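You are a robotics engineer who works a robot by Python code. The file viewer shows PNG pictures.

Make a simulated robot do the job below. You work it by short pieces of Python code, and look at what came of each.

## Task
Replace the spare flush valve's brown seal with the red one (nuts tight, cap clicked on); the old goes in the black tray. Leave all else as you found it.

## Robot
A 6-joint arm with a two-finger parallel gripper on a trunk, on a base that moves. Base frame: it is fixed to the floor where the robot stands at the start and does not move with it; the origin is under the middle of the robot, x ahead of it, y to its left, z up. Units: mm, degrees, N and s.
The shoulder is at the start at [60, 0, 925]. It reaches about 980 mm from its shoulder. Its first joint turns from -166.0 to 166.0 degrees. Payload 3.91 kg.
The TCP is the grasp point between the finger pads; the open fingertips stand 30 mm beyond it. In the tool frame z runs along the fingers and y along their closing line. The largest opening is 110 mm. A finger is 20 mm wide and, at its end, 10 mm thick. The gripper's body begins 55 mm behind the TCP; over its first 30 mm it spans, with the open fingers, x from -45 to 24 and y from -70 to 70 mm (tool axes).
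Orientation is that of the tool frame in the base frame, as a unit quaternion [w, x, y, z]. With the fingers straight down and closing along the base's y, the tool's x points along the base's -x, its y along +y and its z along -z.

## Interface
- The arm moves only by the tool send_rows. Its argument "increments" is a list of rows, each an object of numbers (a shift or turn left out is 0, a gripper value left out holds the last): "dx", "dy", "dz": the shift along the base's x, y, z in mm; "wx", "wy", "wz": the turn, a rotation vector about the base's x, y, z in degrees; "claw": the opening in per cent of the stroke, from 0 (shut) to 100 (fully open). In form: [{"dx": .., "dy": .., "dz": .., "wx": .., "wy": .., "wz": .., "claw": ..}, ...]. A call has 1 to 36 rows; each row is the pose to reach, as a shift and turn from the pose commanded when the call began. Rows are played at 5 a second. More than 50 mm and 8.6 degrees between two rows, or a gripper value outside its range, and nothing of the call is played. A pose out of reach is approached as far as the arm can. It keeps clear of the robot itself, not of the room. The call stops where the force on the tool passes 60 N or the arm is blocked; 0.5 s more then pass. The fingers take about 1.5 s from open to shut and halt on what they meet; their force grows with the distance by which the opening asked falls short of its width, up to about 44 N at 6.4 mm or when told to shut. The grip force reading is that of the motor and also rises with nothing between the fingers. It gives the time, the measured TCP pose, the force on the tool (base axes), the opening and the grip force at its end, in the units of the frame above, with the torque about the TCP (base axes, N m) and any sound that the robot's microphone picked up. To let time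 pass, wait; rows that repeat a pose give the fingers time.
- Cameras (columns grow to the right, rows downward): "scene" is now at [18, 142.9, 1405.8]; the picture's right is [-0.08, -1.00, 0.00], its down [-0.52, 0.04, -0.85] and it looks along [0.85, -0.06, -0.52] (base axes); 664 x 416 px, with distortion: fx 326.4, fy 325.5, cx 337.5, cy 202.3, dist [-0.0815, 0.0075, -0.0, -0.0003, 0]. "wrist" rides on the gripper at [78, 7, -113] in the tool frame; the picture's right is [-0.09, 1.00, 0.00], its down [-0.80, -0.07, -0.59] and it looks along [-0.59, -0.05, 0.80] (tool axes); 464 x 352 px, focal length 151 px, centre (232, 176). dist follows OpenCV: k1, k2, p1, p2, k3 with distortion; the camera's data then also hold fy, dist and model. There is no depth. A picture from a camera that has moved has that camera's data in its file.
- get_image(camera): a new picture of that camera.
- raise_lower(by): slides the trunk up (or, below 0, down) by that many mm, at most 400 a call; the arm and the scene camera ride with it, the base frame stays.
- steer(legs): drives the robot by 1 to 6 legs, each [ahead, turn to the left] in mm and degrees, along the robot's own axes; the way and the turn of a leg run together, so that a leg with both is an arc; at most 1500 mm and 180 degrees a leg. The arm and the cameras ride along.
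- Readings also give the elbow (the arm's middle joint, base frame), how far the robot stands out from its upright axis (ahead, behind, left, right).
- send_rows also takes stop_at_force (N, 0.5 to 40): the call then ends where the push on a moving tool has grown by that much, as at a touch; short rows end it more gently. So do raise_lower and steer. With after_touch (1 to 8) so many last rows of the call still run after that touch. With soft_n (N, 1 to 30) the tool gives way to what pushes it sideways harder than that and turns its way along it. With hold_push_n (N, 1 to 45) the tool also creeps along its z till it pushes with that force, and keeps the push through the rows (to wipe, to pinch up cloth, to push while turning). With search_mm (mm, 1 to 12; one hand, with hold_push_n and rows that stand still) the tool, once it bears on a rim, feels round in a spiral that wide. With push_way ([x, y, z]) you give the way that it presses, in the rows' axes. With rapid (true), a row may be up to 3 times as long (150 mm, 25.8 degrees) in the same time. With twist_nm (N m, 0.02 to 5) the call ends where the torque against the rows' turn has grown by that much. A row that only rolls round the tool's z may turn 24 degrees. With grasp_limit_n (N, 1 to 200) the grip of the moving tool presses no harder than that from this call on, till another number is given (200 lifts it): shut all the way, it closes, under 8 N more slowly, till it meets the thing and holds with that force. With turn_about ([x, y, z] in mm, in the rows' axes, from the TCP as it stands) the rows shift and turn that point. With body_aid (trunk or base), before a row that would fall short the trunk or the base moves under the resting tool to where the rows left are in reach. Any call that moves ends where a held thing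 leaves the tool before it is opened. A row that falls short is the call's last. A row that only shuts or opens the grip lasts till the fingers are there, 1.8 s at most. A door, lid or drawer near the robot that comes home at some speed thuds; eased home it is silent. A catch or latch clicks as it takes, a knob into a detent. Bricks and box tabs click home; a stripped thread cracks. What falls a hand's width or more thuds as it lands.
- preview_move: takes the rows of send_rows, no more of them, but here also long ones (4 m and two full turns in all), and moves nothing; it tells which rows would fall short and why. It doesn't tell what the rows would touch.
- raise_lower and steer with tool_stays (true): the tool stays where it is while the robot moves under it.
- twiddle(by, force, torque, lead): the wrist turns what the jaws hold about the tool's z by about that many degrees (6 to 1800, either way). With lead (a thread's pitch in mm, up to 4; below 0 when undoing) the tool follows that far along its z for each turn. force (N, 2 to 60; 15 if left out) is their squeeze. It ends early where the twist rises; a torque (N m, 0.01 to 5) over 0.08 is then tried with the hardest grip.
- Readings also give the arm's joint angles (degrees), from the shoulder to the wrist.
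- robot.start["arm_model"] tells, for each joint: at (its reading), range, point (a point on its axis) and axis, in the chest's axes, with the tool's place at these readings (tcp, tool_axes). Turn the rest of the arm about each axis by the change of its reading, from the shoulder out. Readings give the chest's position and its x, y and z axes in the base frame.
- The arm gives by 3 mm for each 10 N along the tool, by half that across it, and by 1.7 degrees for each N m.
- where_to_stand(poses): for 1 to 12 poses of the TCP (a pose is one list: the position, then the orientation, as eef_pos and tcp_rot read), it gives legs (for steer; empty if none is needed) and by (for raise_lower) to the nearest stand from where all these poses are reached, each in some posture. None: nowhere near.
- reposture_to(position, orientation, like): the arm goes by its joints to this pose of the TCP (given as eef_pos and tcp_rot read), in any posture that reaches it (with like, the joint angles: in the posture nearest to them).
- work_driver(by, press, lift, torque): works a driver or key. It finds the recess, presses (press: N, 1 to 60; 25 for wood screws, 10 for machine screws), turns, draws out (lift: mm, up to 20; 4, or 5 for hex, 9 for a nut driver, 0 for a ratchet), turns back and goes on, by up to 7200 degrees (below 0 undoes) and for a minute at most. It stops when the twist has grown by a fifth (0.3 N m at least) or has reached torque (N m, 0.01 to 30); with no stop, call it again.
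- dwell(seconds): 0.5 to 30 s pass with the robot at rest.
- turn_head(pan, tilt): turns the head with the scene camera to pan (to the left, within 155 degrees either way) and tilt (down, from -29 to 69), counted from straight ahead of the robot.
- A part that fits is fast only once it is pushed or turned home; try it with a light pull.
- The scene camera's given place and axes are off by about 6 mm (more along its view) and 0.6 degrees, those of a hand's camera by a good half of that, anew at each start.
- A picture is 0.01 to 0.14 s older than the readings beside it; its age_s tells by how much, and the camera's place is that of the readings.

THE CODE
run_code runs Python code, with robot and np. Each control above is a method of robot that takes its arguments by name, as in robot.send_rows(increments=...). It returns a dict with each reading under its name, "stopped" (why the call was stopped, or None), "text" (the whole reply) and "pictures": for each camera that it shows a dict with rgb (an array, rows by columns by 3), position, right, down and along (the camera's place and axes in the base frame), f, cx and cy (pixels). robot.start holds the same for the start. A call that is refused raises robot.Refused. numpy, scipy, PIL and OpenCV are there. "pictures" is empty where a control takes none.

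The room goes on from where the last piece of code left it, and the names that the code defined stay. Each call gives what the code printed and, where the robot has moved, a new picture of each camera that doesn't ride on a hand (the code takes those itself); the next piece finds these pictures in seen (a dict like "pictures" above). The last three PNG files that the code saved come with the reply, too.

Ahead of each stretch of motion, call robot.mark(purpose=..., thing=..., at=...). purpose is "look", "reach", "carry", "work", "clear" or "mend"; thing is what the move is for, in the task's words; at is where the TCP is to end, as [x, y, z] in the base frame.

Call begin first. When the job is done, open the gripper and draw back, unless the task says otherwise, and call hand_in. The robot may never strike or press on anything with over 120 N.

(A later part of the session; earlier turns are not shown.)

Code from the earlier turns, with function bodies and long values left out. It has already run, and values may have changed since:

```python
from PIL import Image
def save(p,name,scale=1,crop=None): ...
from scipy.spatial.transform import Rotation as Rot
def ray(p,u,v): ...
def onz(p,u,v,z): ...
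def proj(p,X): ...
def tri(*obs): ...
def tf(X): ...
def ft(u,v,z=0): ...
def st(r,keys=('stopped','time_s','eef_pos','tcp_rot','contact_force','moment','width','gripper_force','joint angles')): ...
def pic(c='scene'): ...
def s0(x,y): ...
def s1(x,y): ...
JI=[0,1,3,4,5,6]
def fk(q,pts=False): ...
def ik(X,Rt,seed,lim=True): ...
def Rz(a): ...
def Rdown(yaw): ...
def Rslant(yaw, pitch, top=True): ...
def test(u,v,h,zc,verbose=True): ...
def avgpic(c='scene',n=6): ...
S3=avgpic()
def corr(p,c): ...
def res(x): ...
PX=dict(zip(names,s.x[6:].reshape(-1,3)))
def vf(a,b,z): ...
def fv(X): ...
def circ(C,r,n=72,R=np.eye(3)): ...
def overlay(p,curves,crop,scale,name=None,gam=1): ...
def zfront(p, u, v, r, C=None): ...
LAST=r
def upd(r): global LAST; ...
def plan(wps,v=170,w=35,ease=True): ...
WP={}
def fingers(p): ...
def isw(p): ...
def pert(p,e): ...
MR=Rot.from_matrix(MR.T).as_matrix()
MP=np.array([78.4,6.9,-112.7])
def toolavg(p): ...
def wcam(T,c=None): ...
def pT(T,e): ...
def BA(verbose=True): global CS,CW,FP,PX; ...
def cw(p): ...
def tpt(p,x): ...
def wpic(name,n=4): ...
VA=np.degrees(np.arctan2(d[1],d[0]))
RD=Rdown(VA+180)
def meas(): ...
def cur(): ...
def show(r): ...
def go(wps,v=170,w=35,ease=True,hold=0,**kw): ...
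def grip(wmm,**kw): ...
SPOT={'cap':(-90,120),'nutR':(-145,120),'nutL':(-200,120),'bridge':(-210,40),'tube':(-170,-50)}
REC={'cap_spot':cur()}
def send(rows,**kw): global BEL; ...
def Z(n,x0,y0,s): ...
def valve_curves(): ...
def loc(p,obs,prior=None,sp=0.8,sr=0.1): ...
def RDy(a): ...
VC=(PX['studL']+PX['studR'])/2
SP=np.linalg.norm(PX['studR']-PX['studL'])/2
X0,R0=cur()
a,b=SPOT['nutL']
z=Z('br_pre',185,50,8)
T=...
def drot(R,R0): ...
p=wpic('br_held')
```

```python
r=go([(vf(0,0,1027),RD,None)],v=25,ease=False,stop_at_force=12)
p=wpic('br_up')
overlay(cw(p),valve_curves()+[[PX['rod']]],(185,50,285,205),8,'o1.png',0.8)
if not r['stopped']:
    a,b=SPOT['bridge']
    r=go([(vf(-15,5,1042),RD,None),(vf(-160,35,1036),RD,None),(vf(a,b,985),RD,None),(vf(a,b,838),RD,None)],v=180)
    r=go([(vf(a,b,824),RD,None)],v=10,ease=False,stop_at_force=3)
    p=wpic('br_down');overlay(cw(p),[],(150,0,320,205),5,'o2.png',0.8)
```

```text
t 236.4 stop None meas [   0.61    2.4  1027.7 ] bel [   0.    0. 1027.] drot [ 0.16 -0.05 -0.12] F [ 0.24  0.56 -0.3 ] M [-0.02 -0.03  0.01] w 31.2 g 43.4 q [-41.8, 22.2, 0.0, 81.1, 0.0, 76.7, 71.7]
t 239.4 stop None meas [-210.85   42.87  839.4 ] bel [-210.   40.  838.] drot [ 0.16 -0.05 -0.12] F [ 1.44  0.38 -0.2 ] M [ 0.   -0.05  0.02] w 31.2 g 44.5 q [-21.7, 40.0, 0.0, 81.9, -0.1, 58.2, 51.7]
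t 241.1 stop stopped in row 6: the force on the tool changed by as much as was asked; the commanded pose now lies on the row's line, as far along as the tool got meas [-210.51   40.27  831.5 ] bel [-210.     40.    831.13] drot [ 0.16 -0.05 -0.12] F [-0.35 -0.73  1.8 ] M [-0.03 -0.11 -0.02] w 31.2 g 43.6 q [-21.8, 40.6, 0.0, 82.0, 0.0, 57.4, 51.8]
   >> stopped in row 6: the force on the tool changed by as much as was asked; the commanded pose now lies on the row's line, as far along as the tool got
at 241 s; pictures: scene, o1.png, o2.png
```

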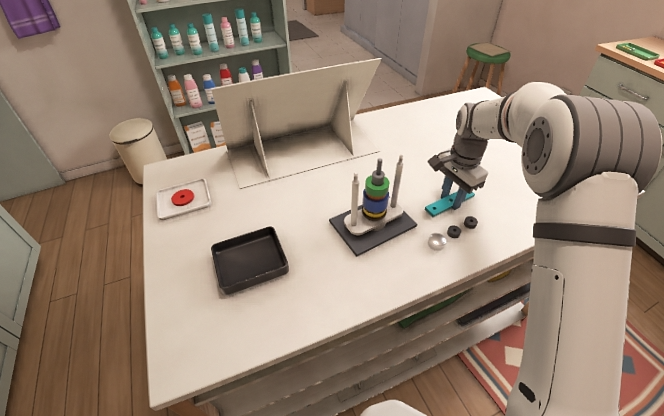

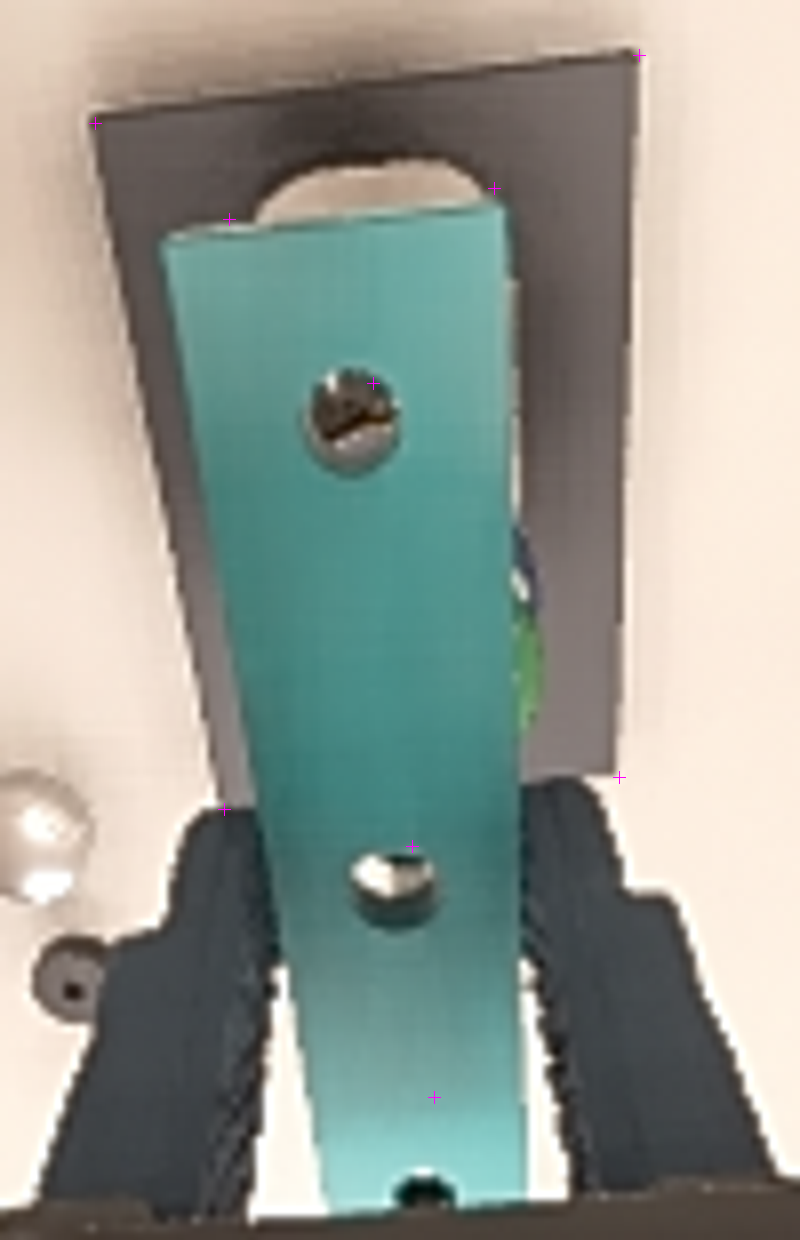

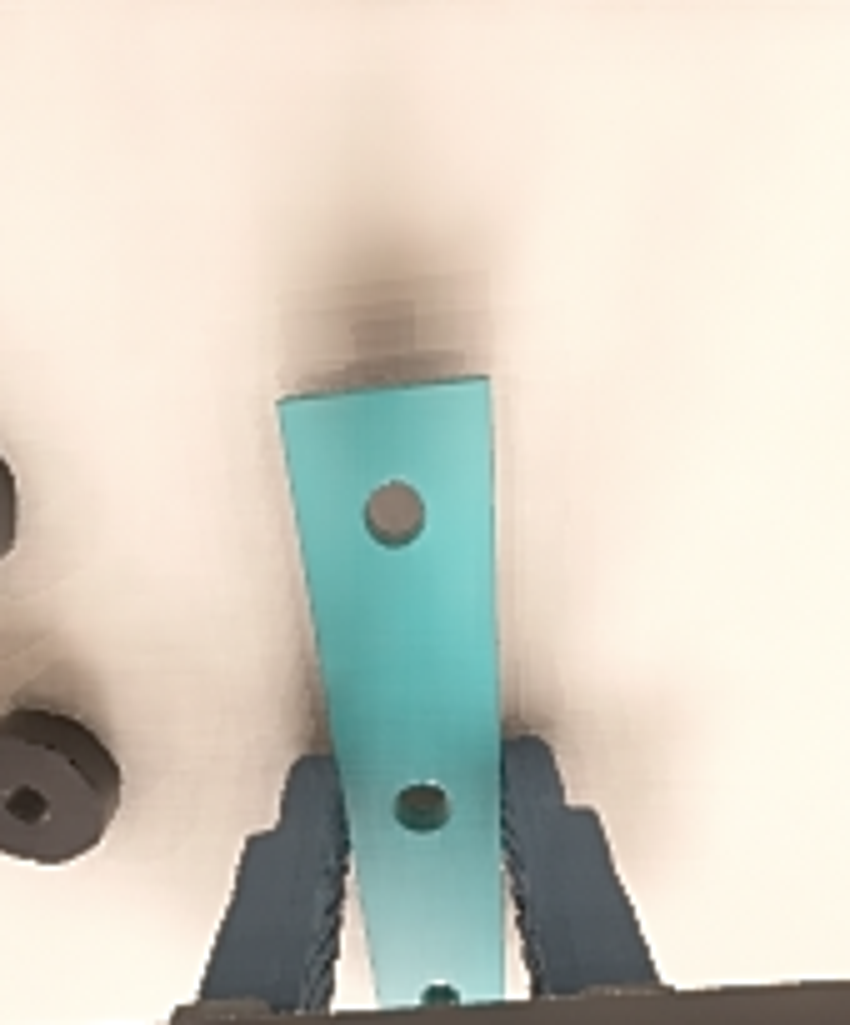

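```python
REC['br_spot']=cur()
S5=avgpic()
cs=[circ(vf(0,0,z),r) for z,r in[(955,11),(934,24.3),(902.5,27.5),(868.5,27.5),(852,25.5),(846,28),(991.7,4.5)]]+[circ(vf(s*SP,0,960),7) for s in(-1,1)]
a=overlay(cw(S5),cs,(345,150,410,235),11,None,0.7);b=overlay(cw(S5),[],(345,150,410,235),11,None,0.7)
Image.fromarray(np.hstack([a,b])).save('o1.png')
```

```text
at 241 s; pictures: o1.png
```

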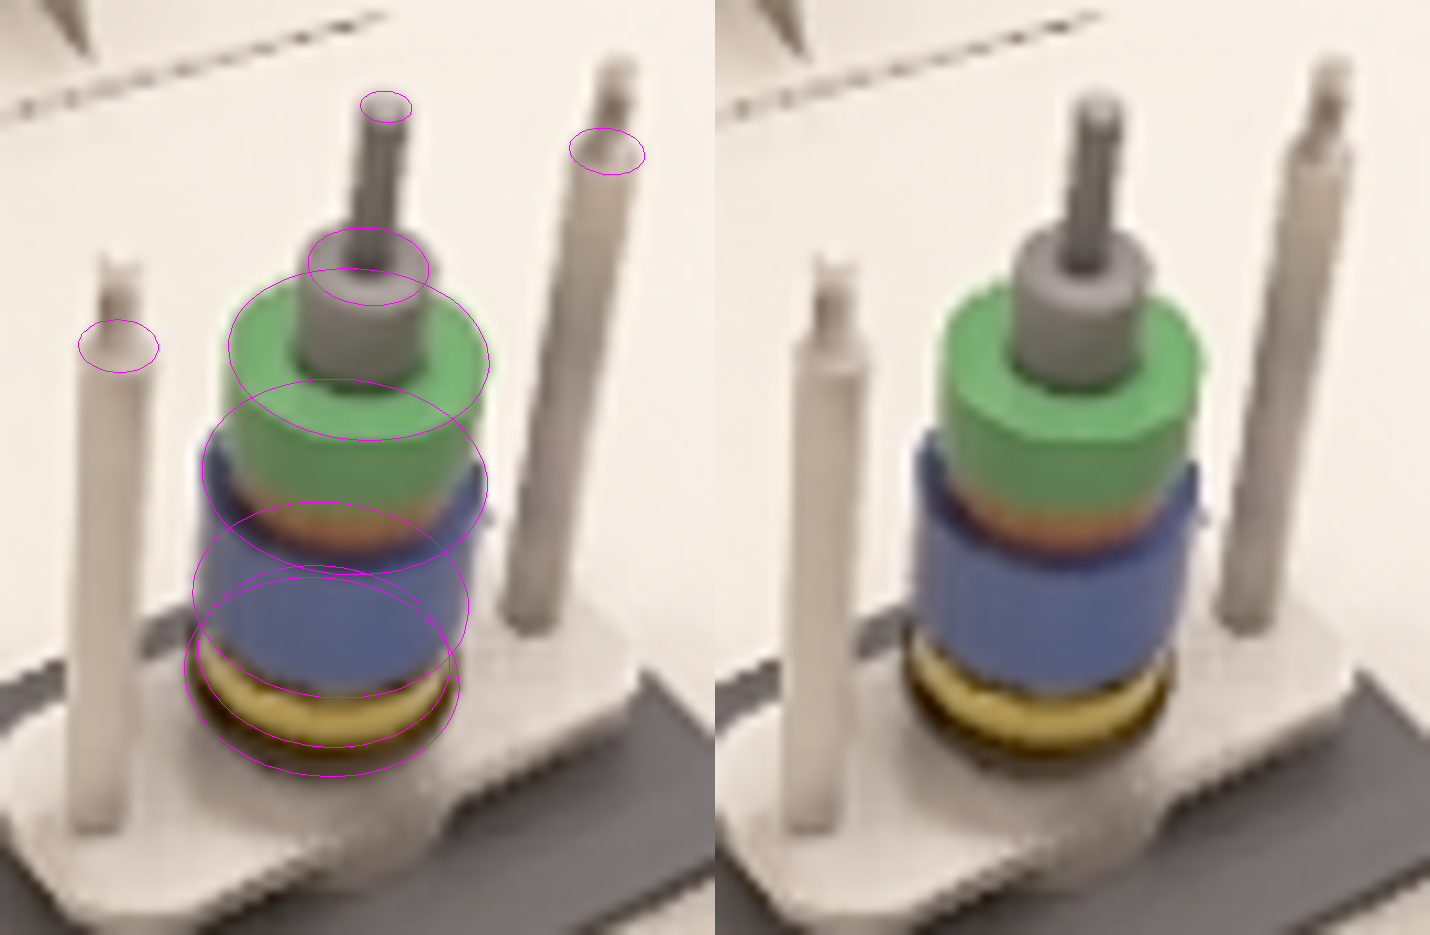

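```python
a,b=SPOT['bridge']
robot.mark(purpose='clear',thing='teal bridge',at=list(vf(a,b,870)))
r=grip(46)
robot.mark(purpose='reach',thing='grey tube with its three rings',at=list(vf(0,0,967)))
r=go([(vf(a,b,870),RD,None),(vf(a+30,b-5,990),RD,40),(vf(-110,20,1045),RD,None),(vf(-15,0,1048),RD,None),(vf(0,0,1035),RD,None),(vf(0,0,992),RD,None,100)],v=190)
p=wpic('tube_pre')
overlay(cw(p),valve_curves()+[[PX['rod']],circ(vf(0,0,955),12),circ(vf(0,0,934),24.3)],(185,50,285,205),8,'o1.png',0.8)
```

```text
t 241.6 stop None meas [-210.56   40.18  831.2 ] bel [-210.     40.    831.13] drot [ 0.16 -0.05 -0.12] F [-1.05 -0.15 -0.1 ] M [ 0.01 -0.01 -0.02] w 46.2 g 0.0 q [-21.8, 40.7, 0.0, 82.0, 0.0, 57.4, 51.8]
   >> mean force: [-0.07, -0.03, 0.42]
t 244.9 stop None meas [ -0.87  -1.17 991.9 ] bel [  0.   0. 992.] drot [ 0.    0.   -0.12] F [-0.56  0.24  0.  ] M [ 0.02 -0.   -0.01] w 40.1 g 0.1 q [-41.8, 23.3, 0.0, 85.1, 0.0, 71.6, 71.8]
at 245 s; pictures: scene, o1.png
```

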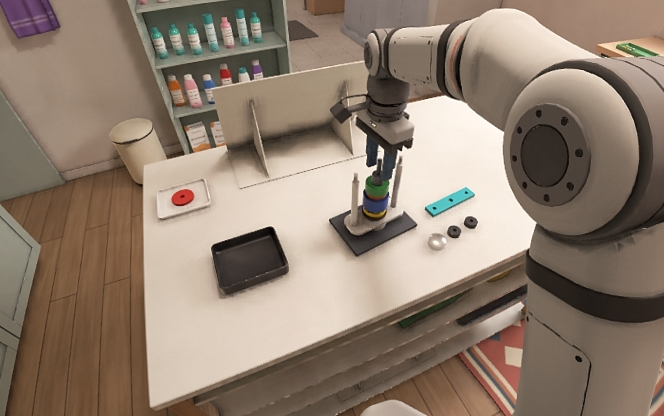

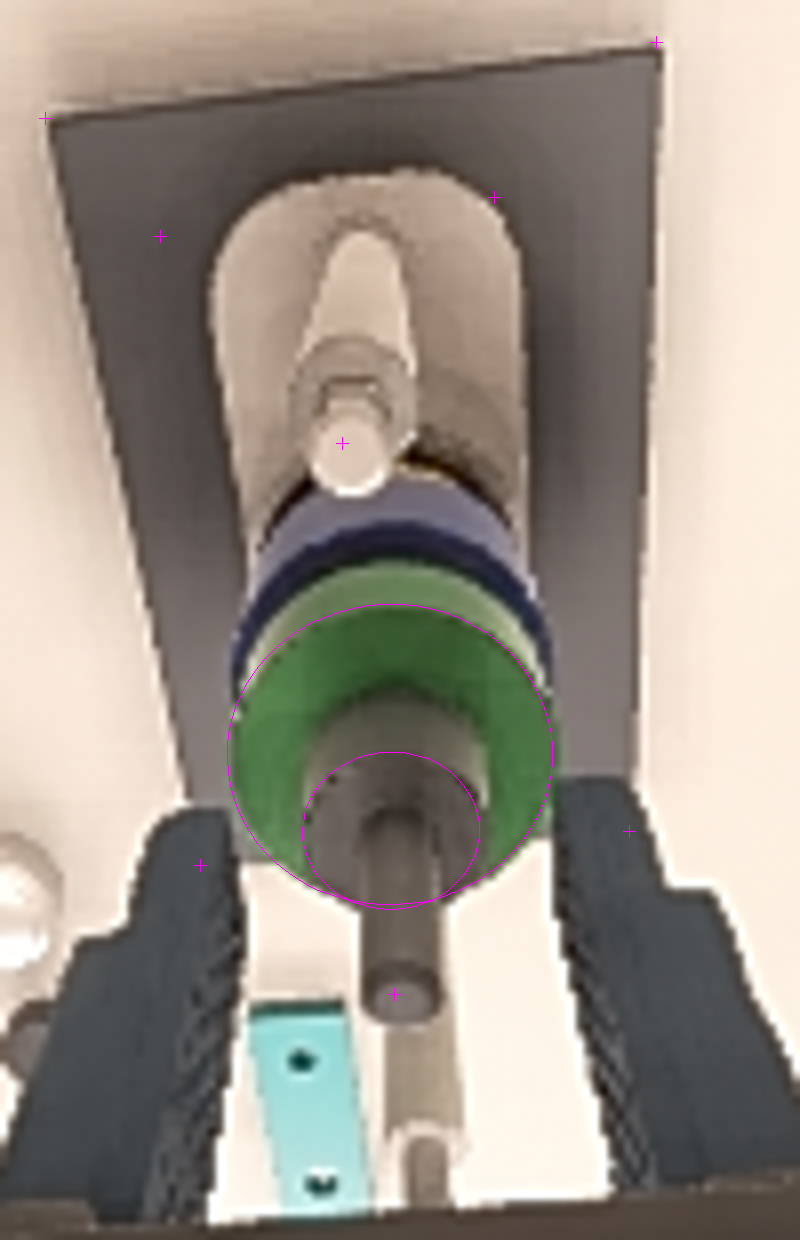

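```python
z=Z('tube_pre',185,50,8);p=WP['tube_pre']
T=loc(p,[('B',z(49,121),.3),('C',z(662,45),.3),('studR',z(350,451),.3),('rod',z(403,996),.25)],sp=1.0)
BEL=T
r=go([(vf(0,0,967.5),RD,34)],v=60)
robot.mark(purpose='carry',thing='grey tube with its three rings',at=list(vf(*SPOT['tube'],906)))
r=grip(0)
p=wpic('tube_held');REC['tube_seat']=cur()
overlay(cw(p),valve_curves()+[[PX['rod']],circ(vf(0,0,955),12),circ(vf(0,0,934),24.3)],(185,50,285,205),8,'o1.png',0.8)
r=go([(vf(0,0,1010),RD,None)],v=25,ease=False,stop_at_force=12)
save(avgpic(),'s.png',8,(330,110,420,260))
```

```text
loc [  0.33   0.3  992.  ] read [ -0.25  -0.47 991.78] cmd [  0.   0. 992.] res [ 0.4  0.1 -0.7  0.1  0.6 -0.8 -0.7  0.6]
t 245.9 stop None meas [ -2.05   0.31 966.9 ] bel [ -0.    0.  967.5] drot [ 0.   -0.   -0.12] F [-0.19 -0.11 -0.1 ] M [ 0.01 -0.01  0.  ] w 34.5 g 0.1 q [-41.7, 24.2, 0.0, 87.6, 0.0, 68.3, 71.7]
t 246.7 stop None meas [ -2.11   0.23 966.9 ] bel [ -0.    0.  967.5] drot [ 0.   -0.   -0.12] F [ 0.03 -0.14  0.8 ] M [-0.03 -0.01  0.  ] w 24.6 g 43.8 q [-41.7, 24.2, 0.0, 87.6, 0.0, 68.2, 71.7]
   >> mean force: [-0.06, -0.03, -0.02]
t 248.9 stop None meas [  -1.31    0.9  1010.8 ] bel [  -0.    0. 1010.] drot [ 0.   -0.   -0.12] F [ 0.57  0.7  -0.6 ] M [ 0.01 -0.01  0.03] w 24.6 g 44.3 q [-41.7, 22.8, 0.0, 82.9, 0.0, 74.4, 71.6]
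at 249 s; pictures: scene, o1.png, s.png
```

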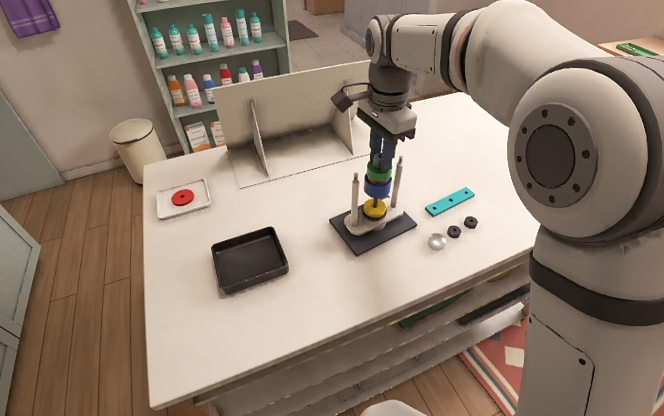

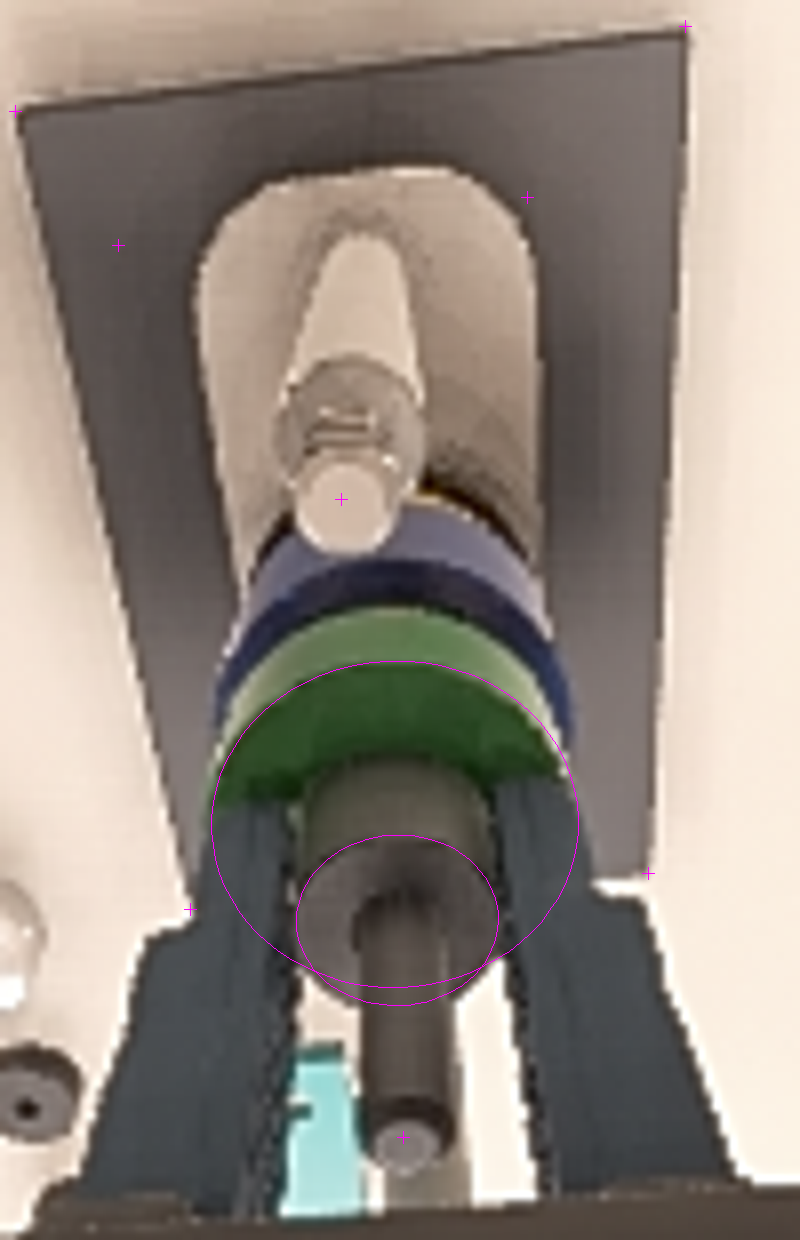

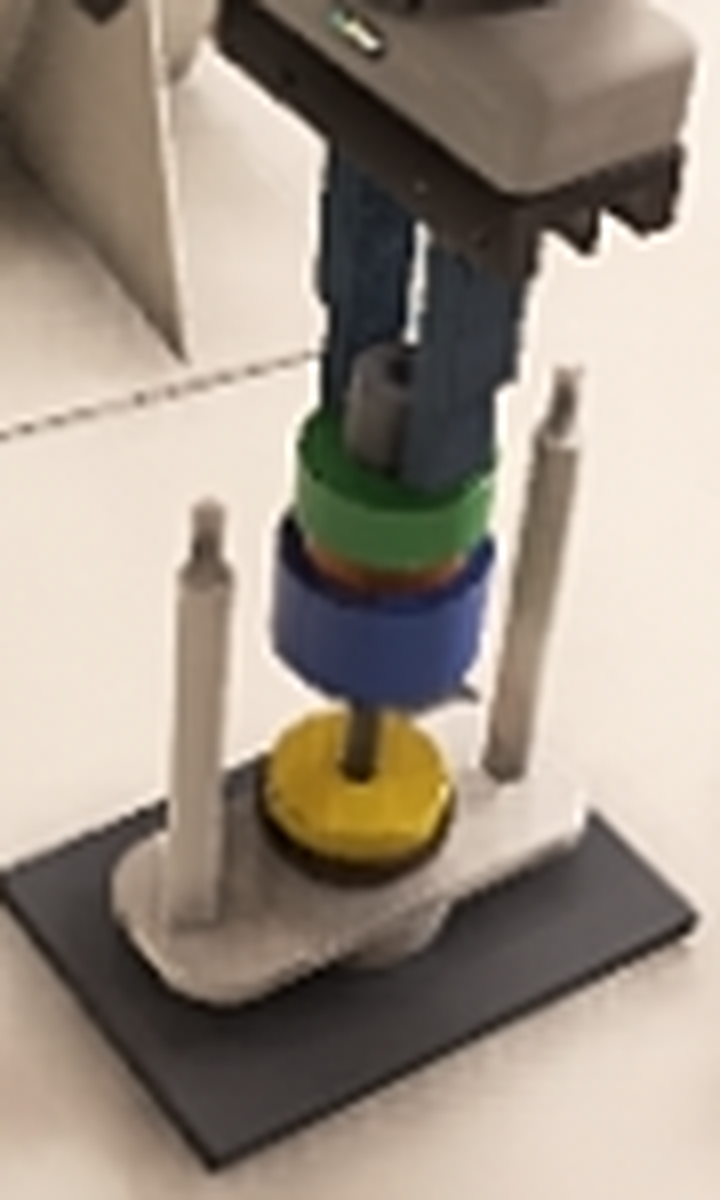

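```python
r=go([(vf(0,0,1106),RD,None)],v=25,ease=False,stop_at_force=12)
p=wpic('tube_up');S6=avgpic()
overlay(cw(p),valve_curves()+[[PX['rod']]],(185,50,285,205),8,'o1.png',0.8)
save(S6,'s.png',8,(330,70,420,240))
if not r['stopped']:
    a,b=SPOT['tube']
    r=go([(vf(-10,-5,1120),RD,None),(vf(-120,-42,1116),RD,None),(vf(a,b,1060),RD,None),(vf(a,b,917),RD,None)],v=160)
    r=go([(vf(a,b,898),RD,None)],v=10,ease=False,stop_at_force=3)
    p=wpic('tube_down');overlay(cw(p),[],(150,0,320,205),5,'o2.png',0.8)
```

```text
t 253.4 stop None meas [  -1.2     1.07 1106.1 ] bel [  -0.    0. 1106.] drot [ 0.   -0.   -0.12] F [-1.19 -0.18  0.1 ] M [-0.03  0.02  0.01] w 24.6 g 44.3 q [-41.7, 22.0, 0.0, 69.3, 0.0, 88.7, 71.6]
t 257.0 stop None meas [-170.18  -51.13  917.4 ] bel [-170.  -50.  917.] drot [ 0.   -0.   -0.12] F [ 0.72  0.01 -1.  ] M [-0.01 -0.01  0.  ] w 24.6 g 43.7 q [-29.3, 44.3, 0.0, 61.2, 0.0, 74.4, 59.3]
t 259.4 stop stopped in row 9: the force on the tool changed by as much as was asked; the commanded pose now lies on the row's line, as far along as the tool got meas [-170.51  -51.28  903.  ] bel [-170.    -50.    903.55] drot [ 0.   -0.   -0.12] F [-0.71 -1.09  0.9 ] M [ 0.02 -0.01  0.01] w 24.6 g 44.3 q [-29.3, 44.8, 0.0, 62.4, -0.1, 72.9, 59.3]
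   >> stopped in row 9: the force on the tool changed by as much as was asked; the commanded pose now lies on the row's line, as far along as the tool got
at 259 s; pictures: scene, o1.png, s.png, o2.png
```

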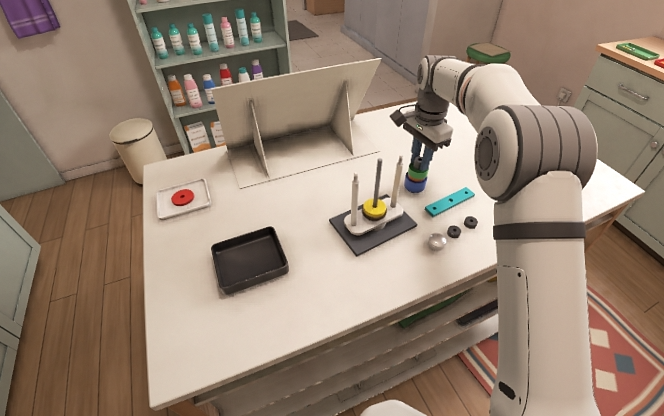

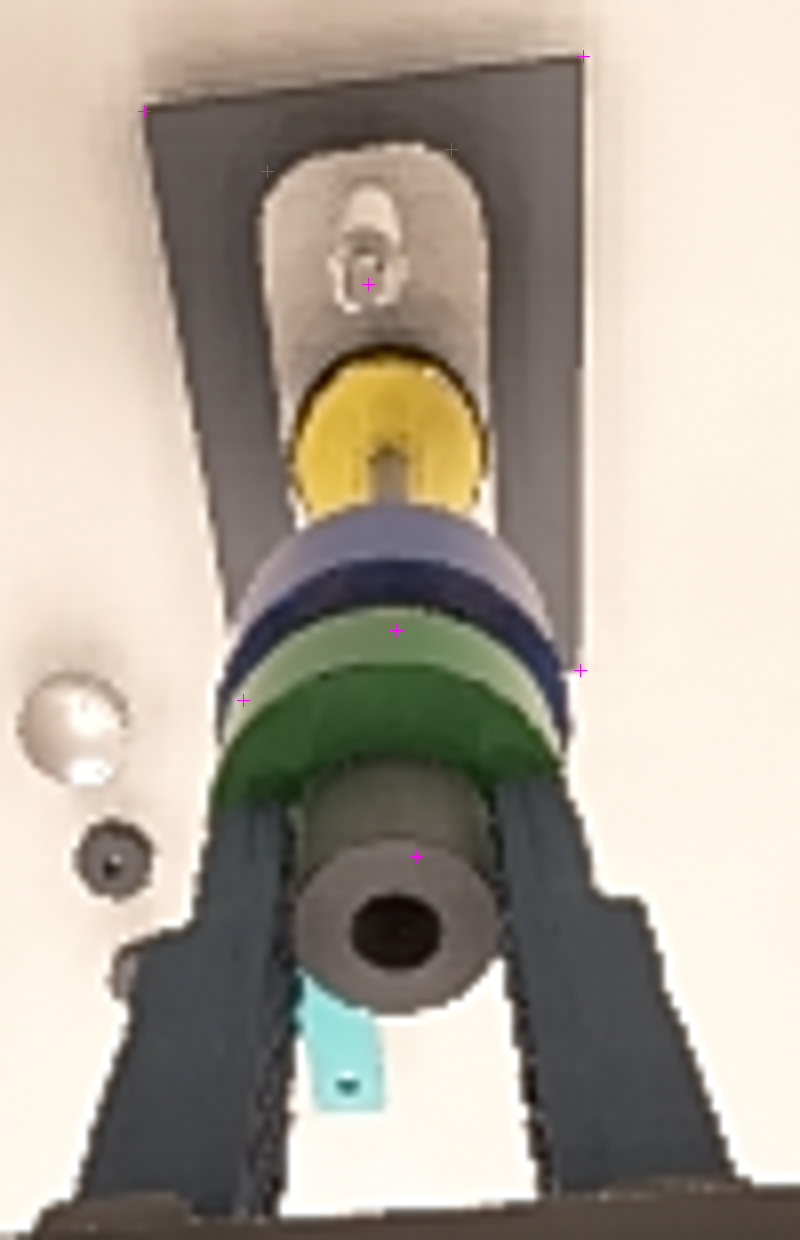

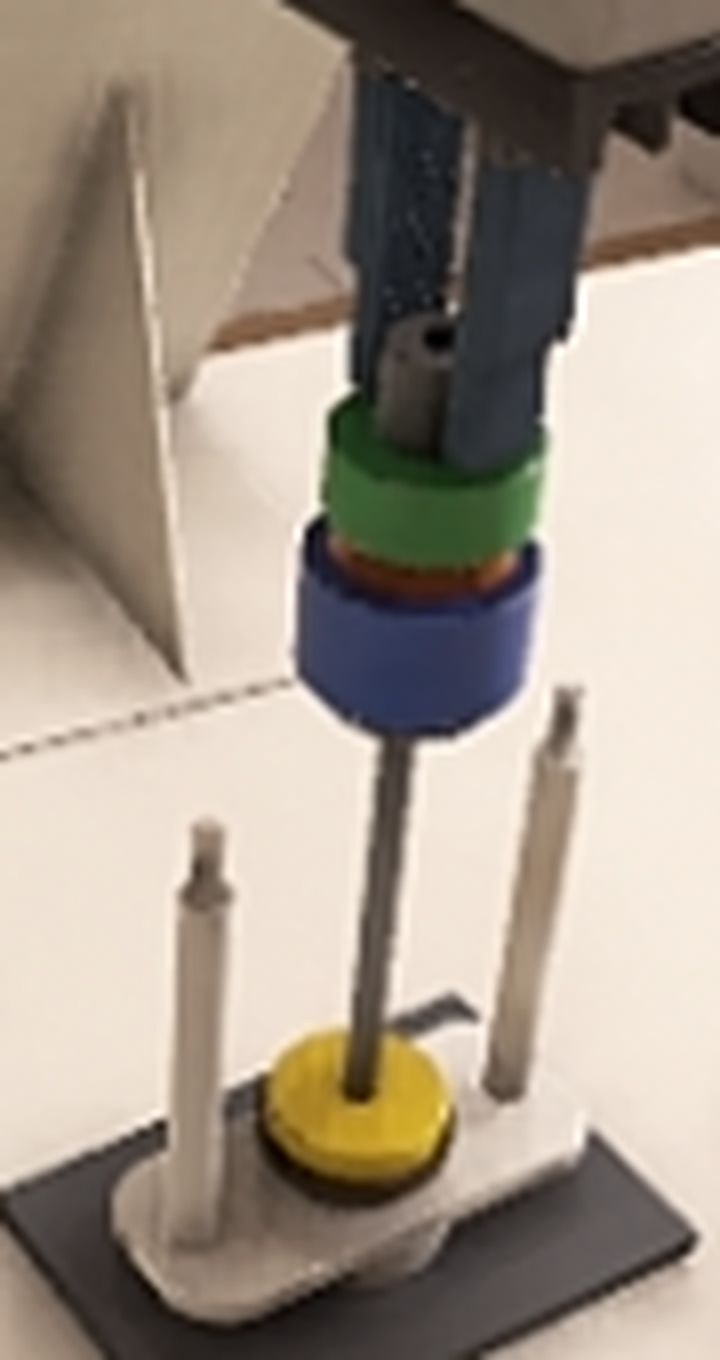

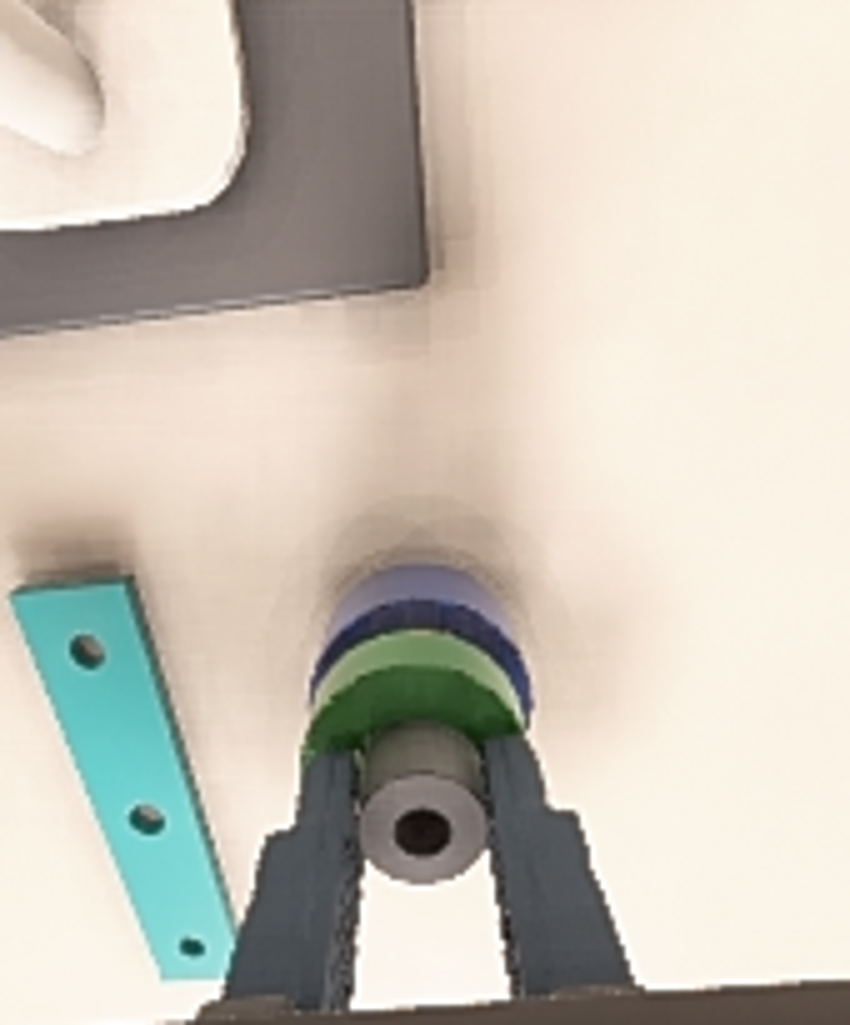

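```python
REC['tube_spot']=cur()
S7=avgpic()
def stack(zy=864,zs=854,zb=846,ry=25,rs=28): return [circ(vf(0,0,z),r) for z,r in[(zy,ry),(zs,ry),(zs,rs),(zb,rs)]]
a=overlay(cw(WP['cap_down']),stack()+[circ(vf(-SP,0,834),7)],(350,0,464,160),6,None,0.6);b=overlay(cw(WP['cap_down']),[],(350,0,464,160),6,None,0.6)
Image.fromarray(np.hstack([a,b])).save('o1.png')
a=overlay(cw(S7),stack(),(355,190,395,230),17,None,0.6);b=overlay(cw(S7),[],(355,190,395,230),17,None,0.6)
Image.fromarray(np.hstack([a,b])).save('o2.png')
overlay(cw(WP['tube_down']),stack(),(0,0,240,140),5,'o3.png',0.7)
```

```text
at 259 s; pictures: o1.png, o2.png, o3.png
```

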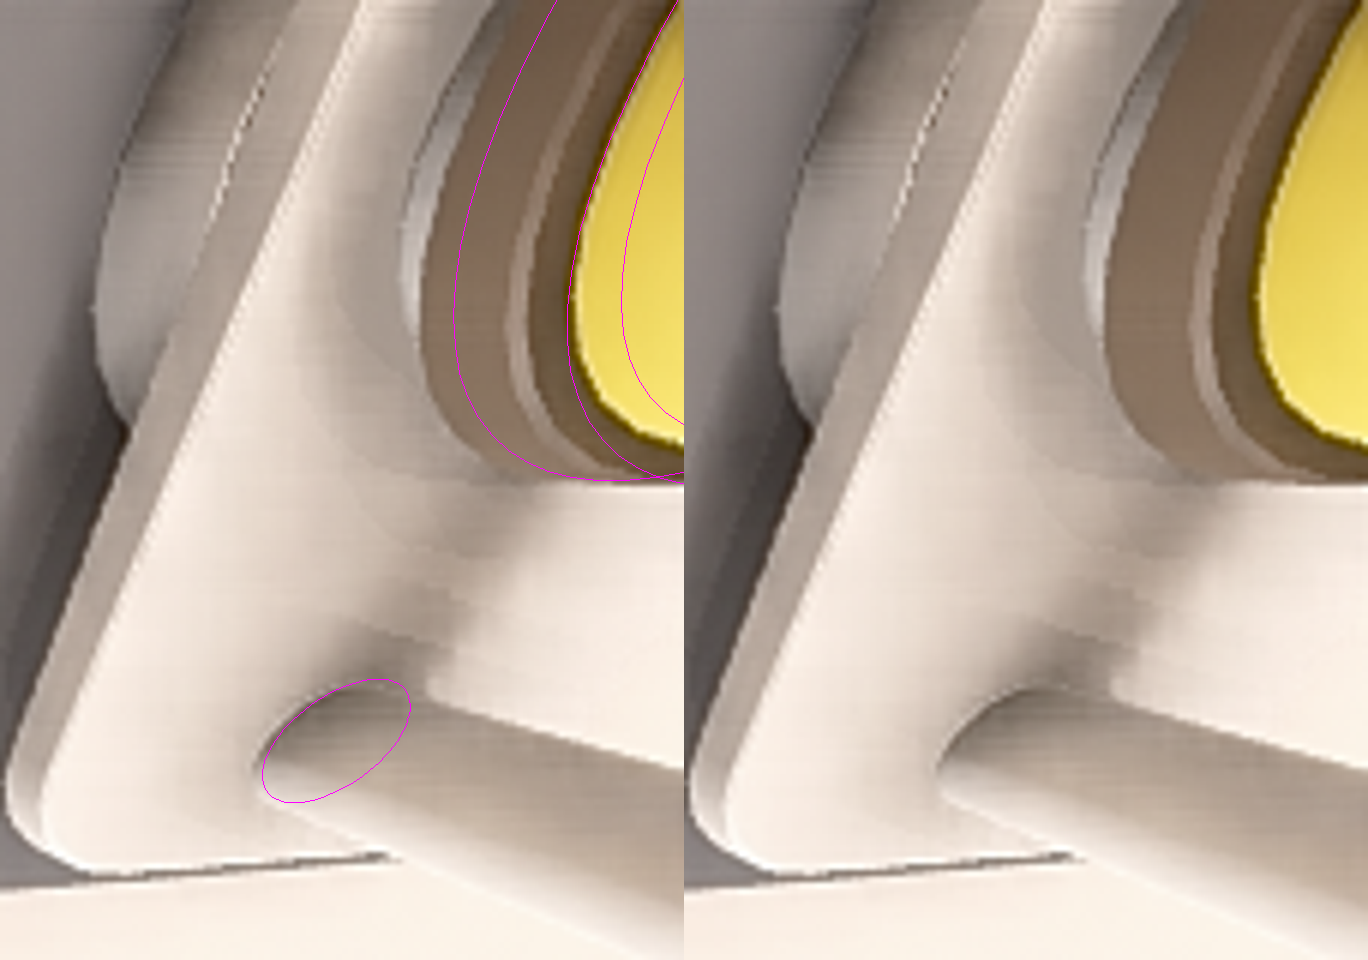

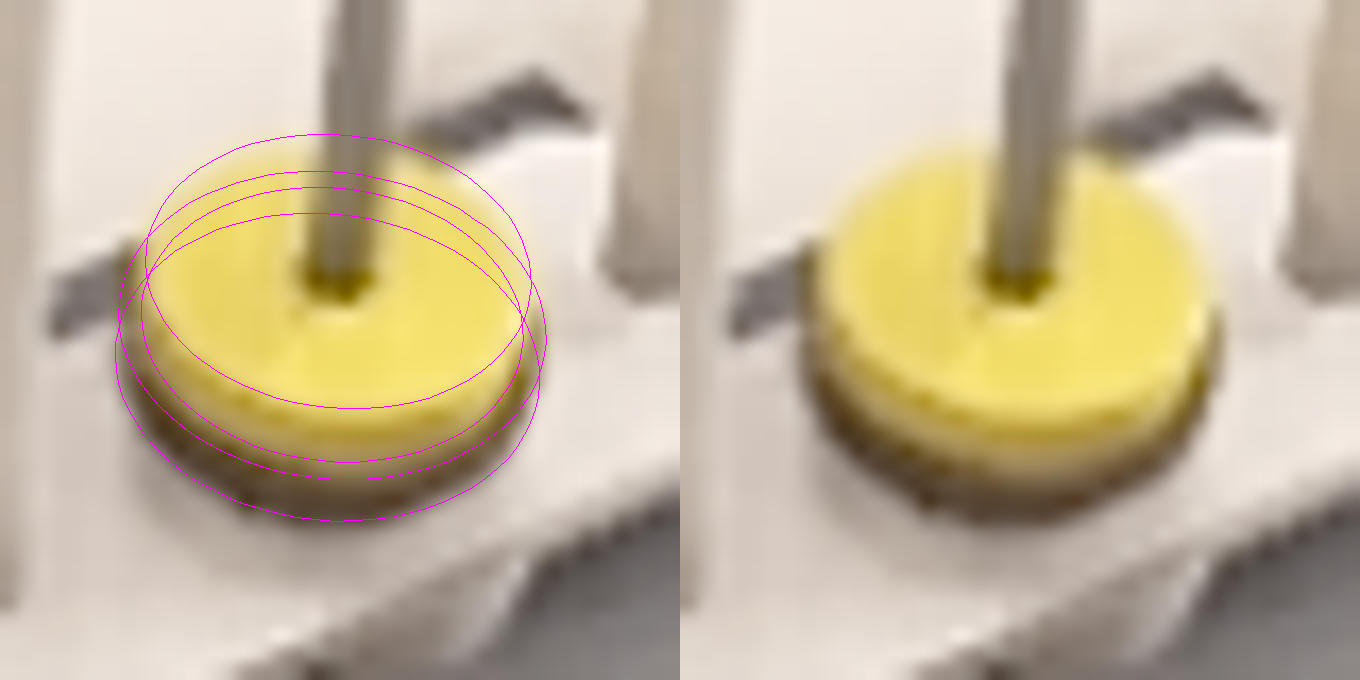

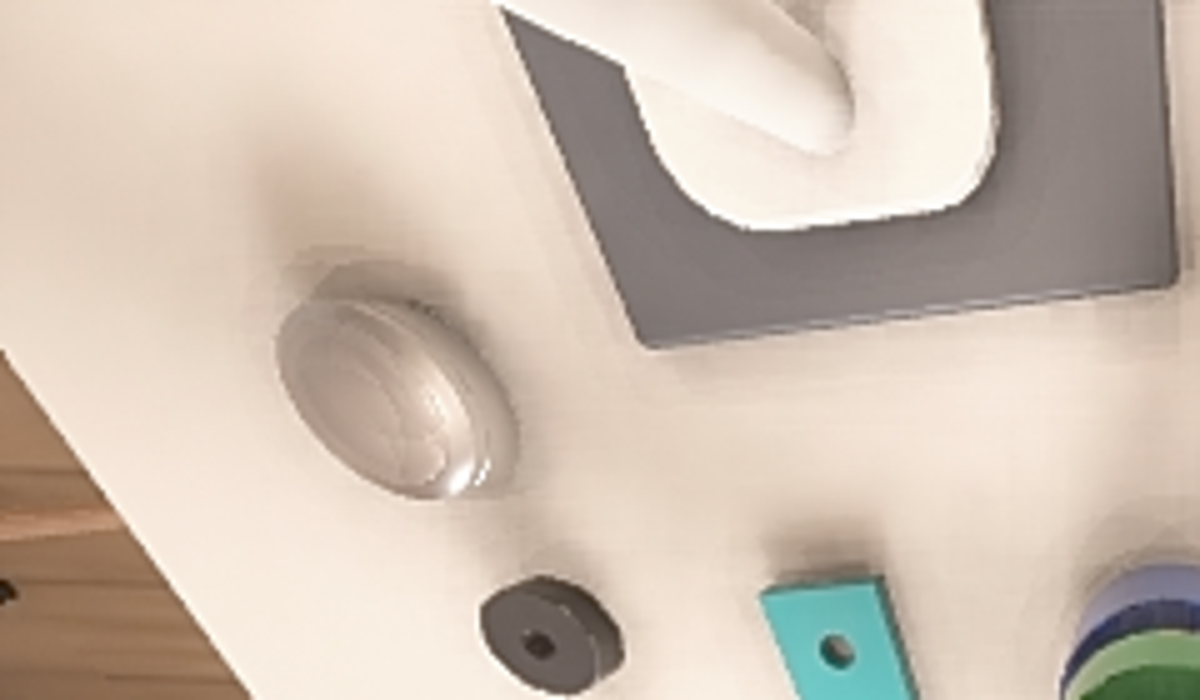

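```python
c0=wcam((np.zeros(3),np.eye(3)))
def onx(u,v,x):
    o,d=ray(c0,u,v);return o+d*(x-o[0])/d[0]
p=WP['cap_pre']
overlay(cw(p),[],(150,135,320,210),8,'o1.png',0.45)
p=WP['nutL_2']
overlay(cw(p),[],(160,135,310,210),9,'o2.png',0.8)
for q in [(635,748),(690,748),(712,770),(738,840),(783,848),(905,1095)]:
    print(onx(170+q[0]/7,40+q[1]/7,10)-[0,52.8/2,0])
for q in [(261,783),(205,787),(165,885),(122,900),(30,1125)]:
    print(onx(170+q[0]/7,40+q[1]/7,10)+[0,52.8/2,0])
```

```text
[10.    0.82 29.59]
[10.    8.34 28.18]
[10.    9.95 21.12]
[10.    9.24  2.68]
[10.   13.98  0.08]
[ 10.    13.66 -41.75]
[10.   -0.34 28.33]
[10.   -8.61 28.54]
[10.   -9.11  2.58]
[ 10.   -13.97  -0.14]
[ 10.   -13.59 -38.37]
at 259 s; pictures: o1.png, o2.png
```

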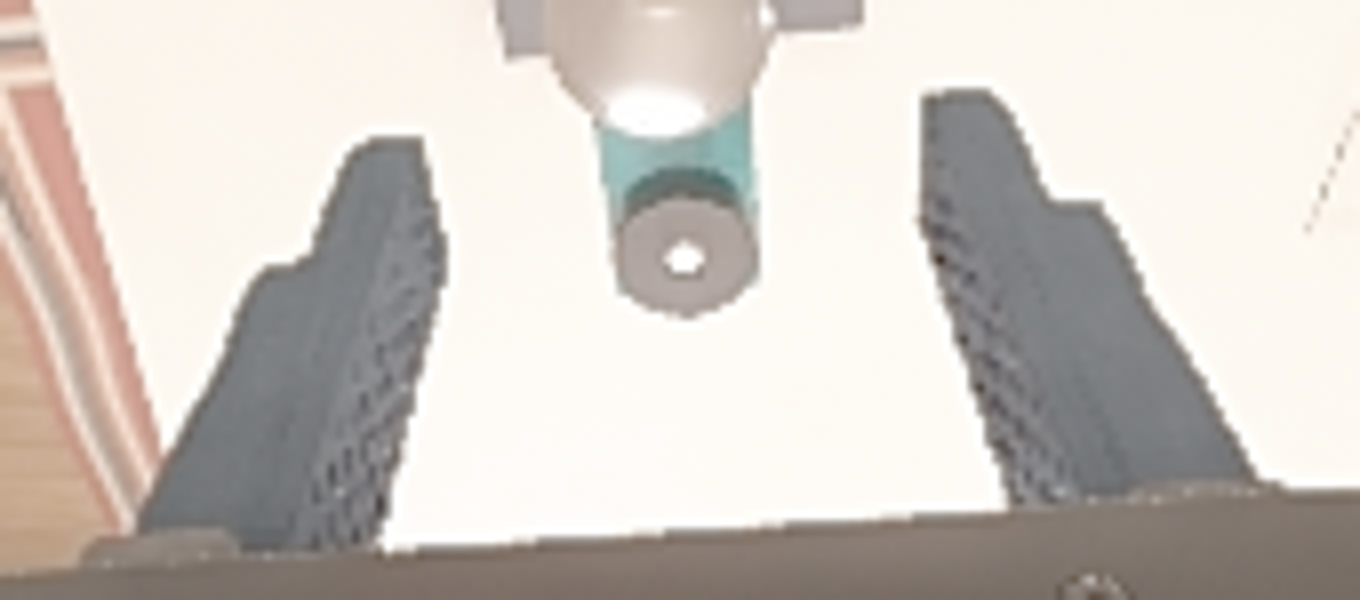

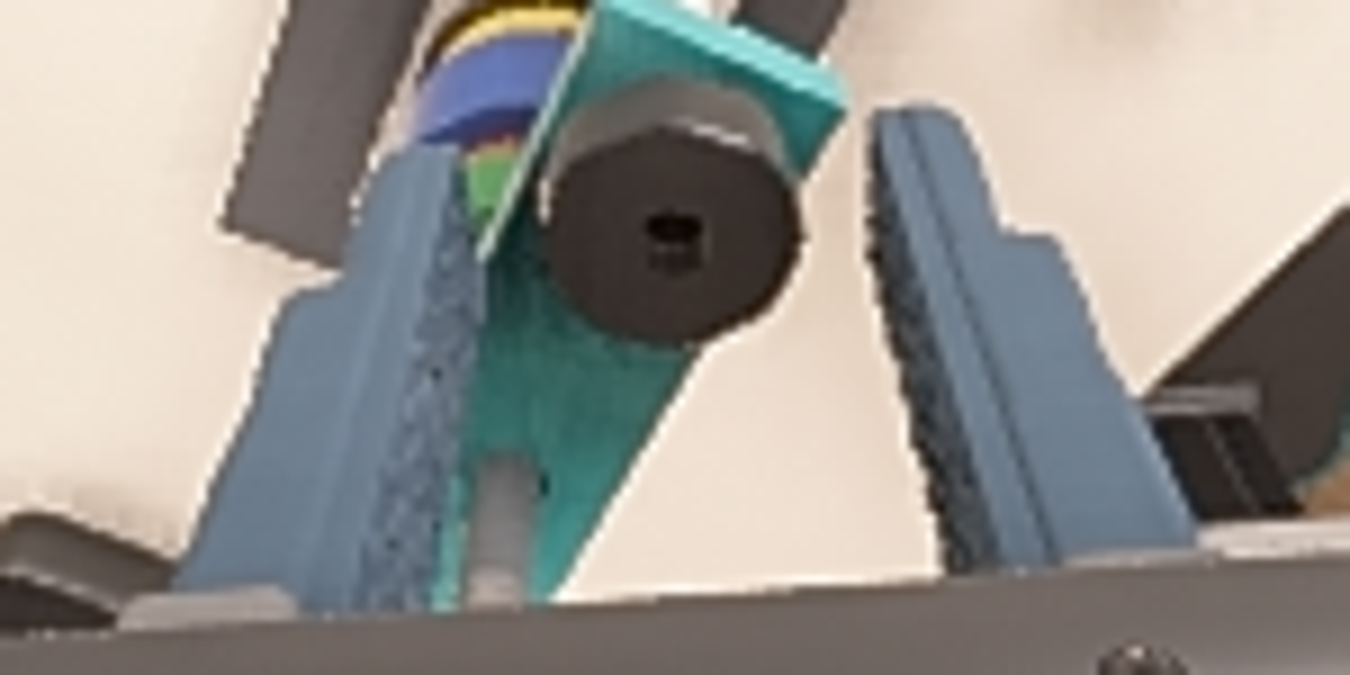

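```python
GP=np.array([-9.6,0,29.6])
def sl(a,b,z,dl=0,th=48):
    R=Rslant(VA-90+dl,th);return vf(a,b,z)-R@GP,R
def box(x,y,z,st=6):
    g=[np.linspace(a,b,max(2,int((b-a)/st)+1)) for a,b in(x,y,z)];G=np.stack(np.meshgrid(*g,indexing='ij'),-1).reshape(-1,3)
    m=np.zeros(len(G),bool)
    for i,(a,b) in enumerate((x,y,z)): m|=np.isclose(G[:,i],a)|np.isclose(G[:,i],b)
    return G[m]
_cam=box((-20,20),(-20,20),(-40,0))@MR.T+MP
_body=np.vstack([box((-45,24),(-70,70),(-85,-55)),box((-36,32),(-74,74),(-125,-85)),box((-60,-30),(-22,22),(-125,-60)),_cam,box((30,80),(-5,19),(-150,-128)),np.vstack([circ([0,0,z],52,24) for z in range(-260,-120,12)])])
def hand(w):
    h=w/2;return np.vstack([box((-10,10),(h,h+10),(2,30),3),box((-10,10),(-h-10,-h),(2,30),3),box((-10,10),(h,h+14.5),(-55,2),3),box((-10,10),(-h-14.5,-h),(-55,2),3)]),_body
CYL={'rod':(0,0,4.6,992),'postR':(SP,0,7,981),'postL':(-SP,0,7,981),'tube':(-170,-50,28,892),'cap':(-90,120,19,818)}
def clear(X,R,w):
    out={}
    for nm,H in zip(('f','b'),hand(w)):
        Pw=X+H@R.T;P=(Pw-VC)@Rz(VA)
        for n,(a,b,r_,zt) in CYL.items():
            dr=np.hypot(P[:,0]-a,P[:,1]-b)-r_;dz=P[:,2]-zt
            out[nm+n]=np.min(np.where((dr>0)&(dz>0),np.hypot(dr,dz),np.maximum(dr,dz)))
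        out[nm+'table']=P[:,2].min()-800
        d=np.maximum.reduce([P[:,0]-226,P[:,1]+(266+(P[:,0]+189)*54.3/411.8),P[:,2]-1064]);out[nm+'card']=d.min()
    return out
def chest():
    return np.array(LAST['chest position']),np.array(LAST['chest axes']).T
def check(wps,v=170,w=35,start=None,q=None,width=None,every=2,pv=False):
    global BEL
    sv=BEL
    if start is not None: BEL=start
    rows=plan(wps,v,w);X0,R0=cur();BEL=sv
    C,Rb=chest();q=np.array(LAST['joint angles']) if q is None else q;wd=LAST['width'] if width is None else width;mins={};qs=[q]
    for i,row in enumerate(rows):
        X=X0+[row[k] for k in('dx','dy','dz')];R=Rot.from_rotvec(np.radians([row[k] for k in('wx','wy','wz')])).as_matrix()@R0
        if 'claw' in row: wd=row['claw']*1.1
        q,e=ik(Rb.T@(X-C),Rb.T@R,q);qs.append(q)
        for k,val in clear(X,R,wd).items(): mins[k]=min(mins.get(k,1e9),val)
        if every and (i%every==0 or i==len(rows)-1 or e>1): print(i,q[JI].round(),round(e,1))
    print('rows',len(rows),'max dq',np.abs(np.diff(qs,axis=0)).max(0)[JI].round(),'tight:',{k:round(float(a),1) for k,a in mins.items() if a<30})
    if pv: print(robot.preview_move(increments=rows)['text'])
    return (X,R),q
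def mid(Ra,Rb,f): return Rot.from_rotvec(f*Rot.from_matrix(Rb@Ra.T).as_rotvec()).as_matrix()@Ra
RS=sl(0,0,0)[1]
a,b=SPOT['tube']
W1=[(vf(a,b,945),RD,None,120),(vf(a+5,b+50,1000),mid(RD,RS,.15),62),(vf(-110,110,1000),mid(RD,RS,.55),None),(vf(-25,105,950),mid(RD,RS,.95),None),(*sl(0,42,880),None,120)]
e,q=check(W1,width=40,pv=True)
e,q=check([(*sl(0,0,853),None)],start=e,q=q,width=62,every=3)
e,q=check([(*sl(0,0,1000),None)],v=60,start=e,q=q,width=56,every=3)
e,q=check([(*sl(30,30,1015,5),None),(*sl(140,50,970,20),None),(*sl(160,45,802,20),None)],start=e,q=q,width=56)
for n,o in dict(bt1=[(S3,211.5,246)],bt2=[(S3,272,226.5)],bt3=[(S3,289,264)],bt4=[(S3,222,290)]).items(): print(n,fv(onz(cw(S3),*o[0][1:],830)))
```

```text
0 [-29.  44.  62.   0.  73.  59.] 0.0
2 [-29.  42.  60.   1.  78.  60.] 0.0
4 [-25.  33.  69.   7.  76.  67.] 0.0
6 [-22.  24.  83.  14.  68.  73.] 0.0
8 [-19.  16.  96.  21.  61.  78.] 0.0
10 [-17.  10. 107.  29.  54.  83.] 0.0
12 [-19.   6. 116.  38.  44.  88.] 0.0
14 [-22.   3. 125.  51.  33.  91.] 0.0
16 [-27.   4. 129.  65.  24.  88.] 0.0
18 [-32.   9. 129.  79.  19.  79.] 0.0
19 [-33.  10. 129.  82.  18.  78.] 0.0
rows 20 max dq [3. 5. 7. 8. 5. 4.] tight: {'fpostR': 23.4, 'fpostL': 23.4, 'ftube': -8.0}
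every row is in reach
0 [-33.  12. 128.  84.  18.  76.] 0.0
2 [-35.  17. 124.  91.  16.  70.] 0.0
rows 3 max dq [1. 3. 2. 4. 1. 3.] tight: {'frod': 26.4, 'fpostR': 2.9, 'fpostL': 2.9, 'brod': 27.2, 'bpostR': 24.8, 'bpostL': 24.8}
0 [-35.  17. 124.  89.  16.  72.] 0.0
3 [-35.  13. 122.  73.  17.  89.] 0.0
6 [-35.  10. 120.  58.  19. 104.] 0.0
9 [-35.   8. 117.  47.  22. 116.] 0.0
12 [-35.   5. 114.  39.  26. 125.] 0.0
14 [-35.   5. 113.  37.  28. 127.] 0.0
rows 15 max dq [0. 1. 1. 6. 1. 6.] tight: {'frod': 23.4, 'fpostR': 5.7, 'fpostL': 5.7, 'brod': 27.2, 'bpostR': 24.8, 'bpostL': 24.8}
0 [-35.   4. 114.  38.  28. 126.] 0.0
2 [-37.  -1. 119.  41.  31. 120.] 0.0
4 [-43.  -2. 125.  48.  30. 110.] 0.0
6 [-47.   0. 130.  61.  25.  95.] 0.0
8 [-48.   8. 134.  88.  21.  67.] 0.0
10 [-49.  15. 137. 115.  22.  39.] 0.0
11 [-49.  17. 137. 119.  23.  35.] 0.0
rows 12 max dq [ 3.  4.  3. 16.  4. 16.] tight: {'frod': 21.0, 'fpostR': 22.0, 'fpostL': 26.4, 'ftable': 1.4}
bt1 [ 344.91 -103.31  830.  ]
bt2 [211.95 -88.89 830.  ]
bt3 [220.9   21.01 830.  ]
bt4 [356.41  11.05 830.  ]
at 259 s; pictures: scene
```

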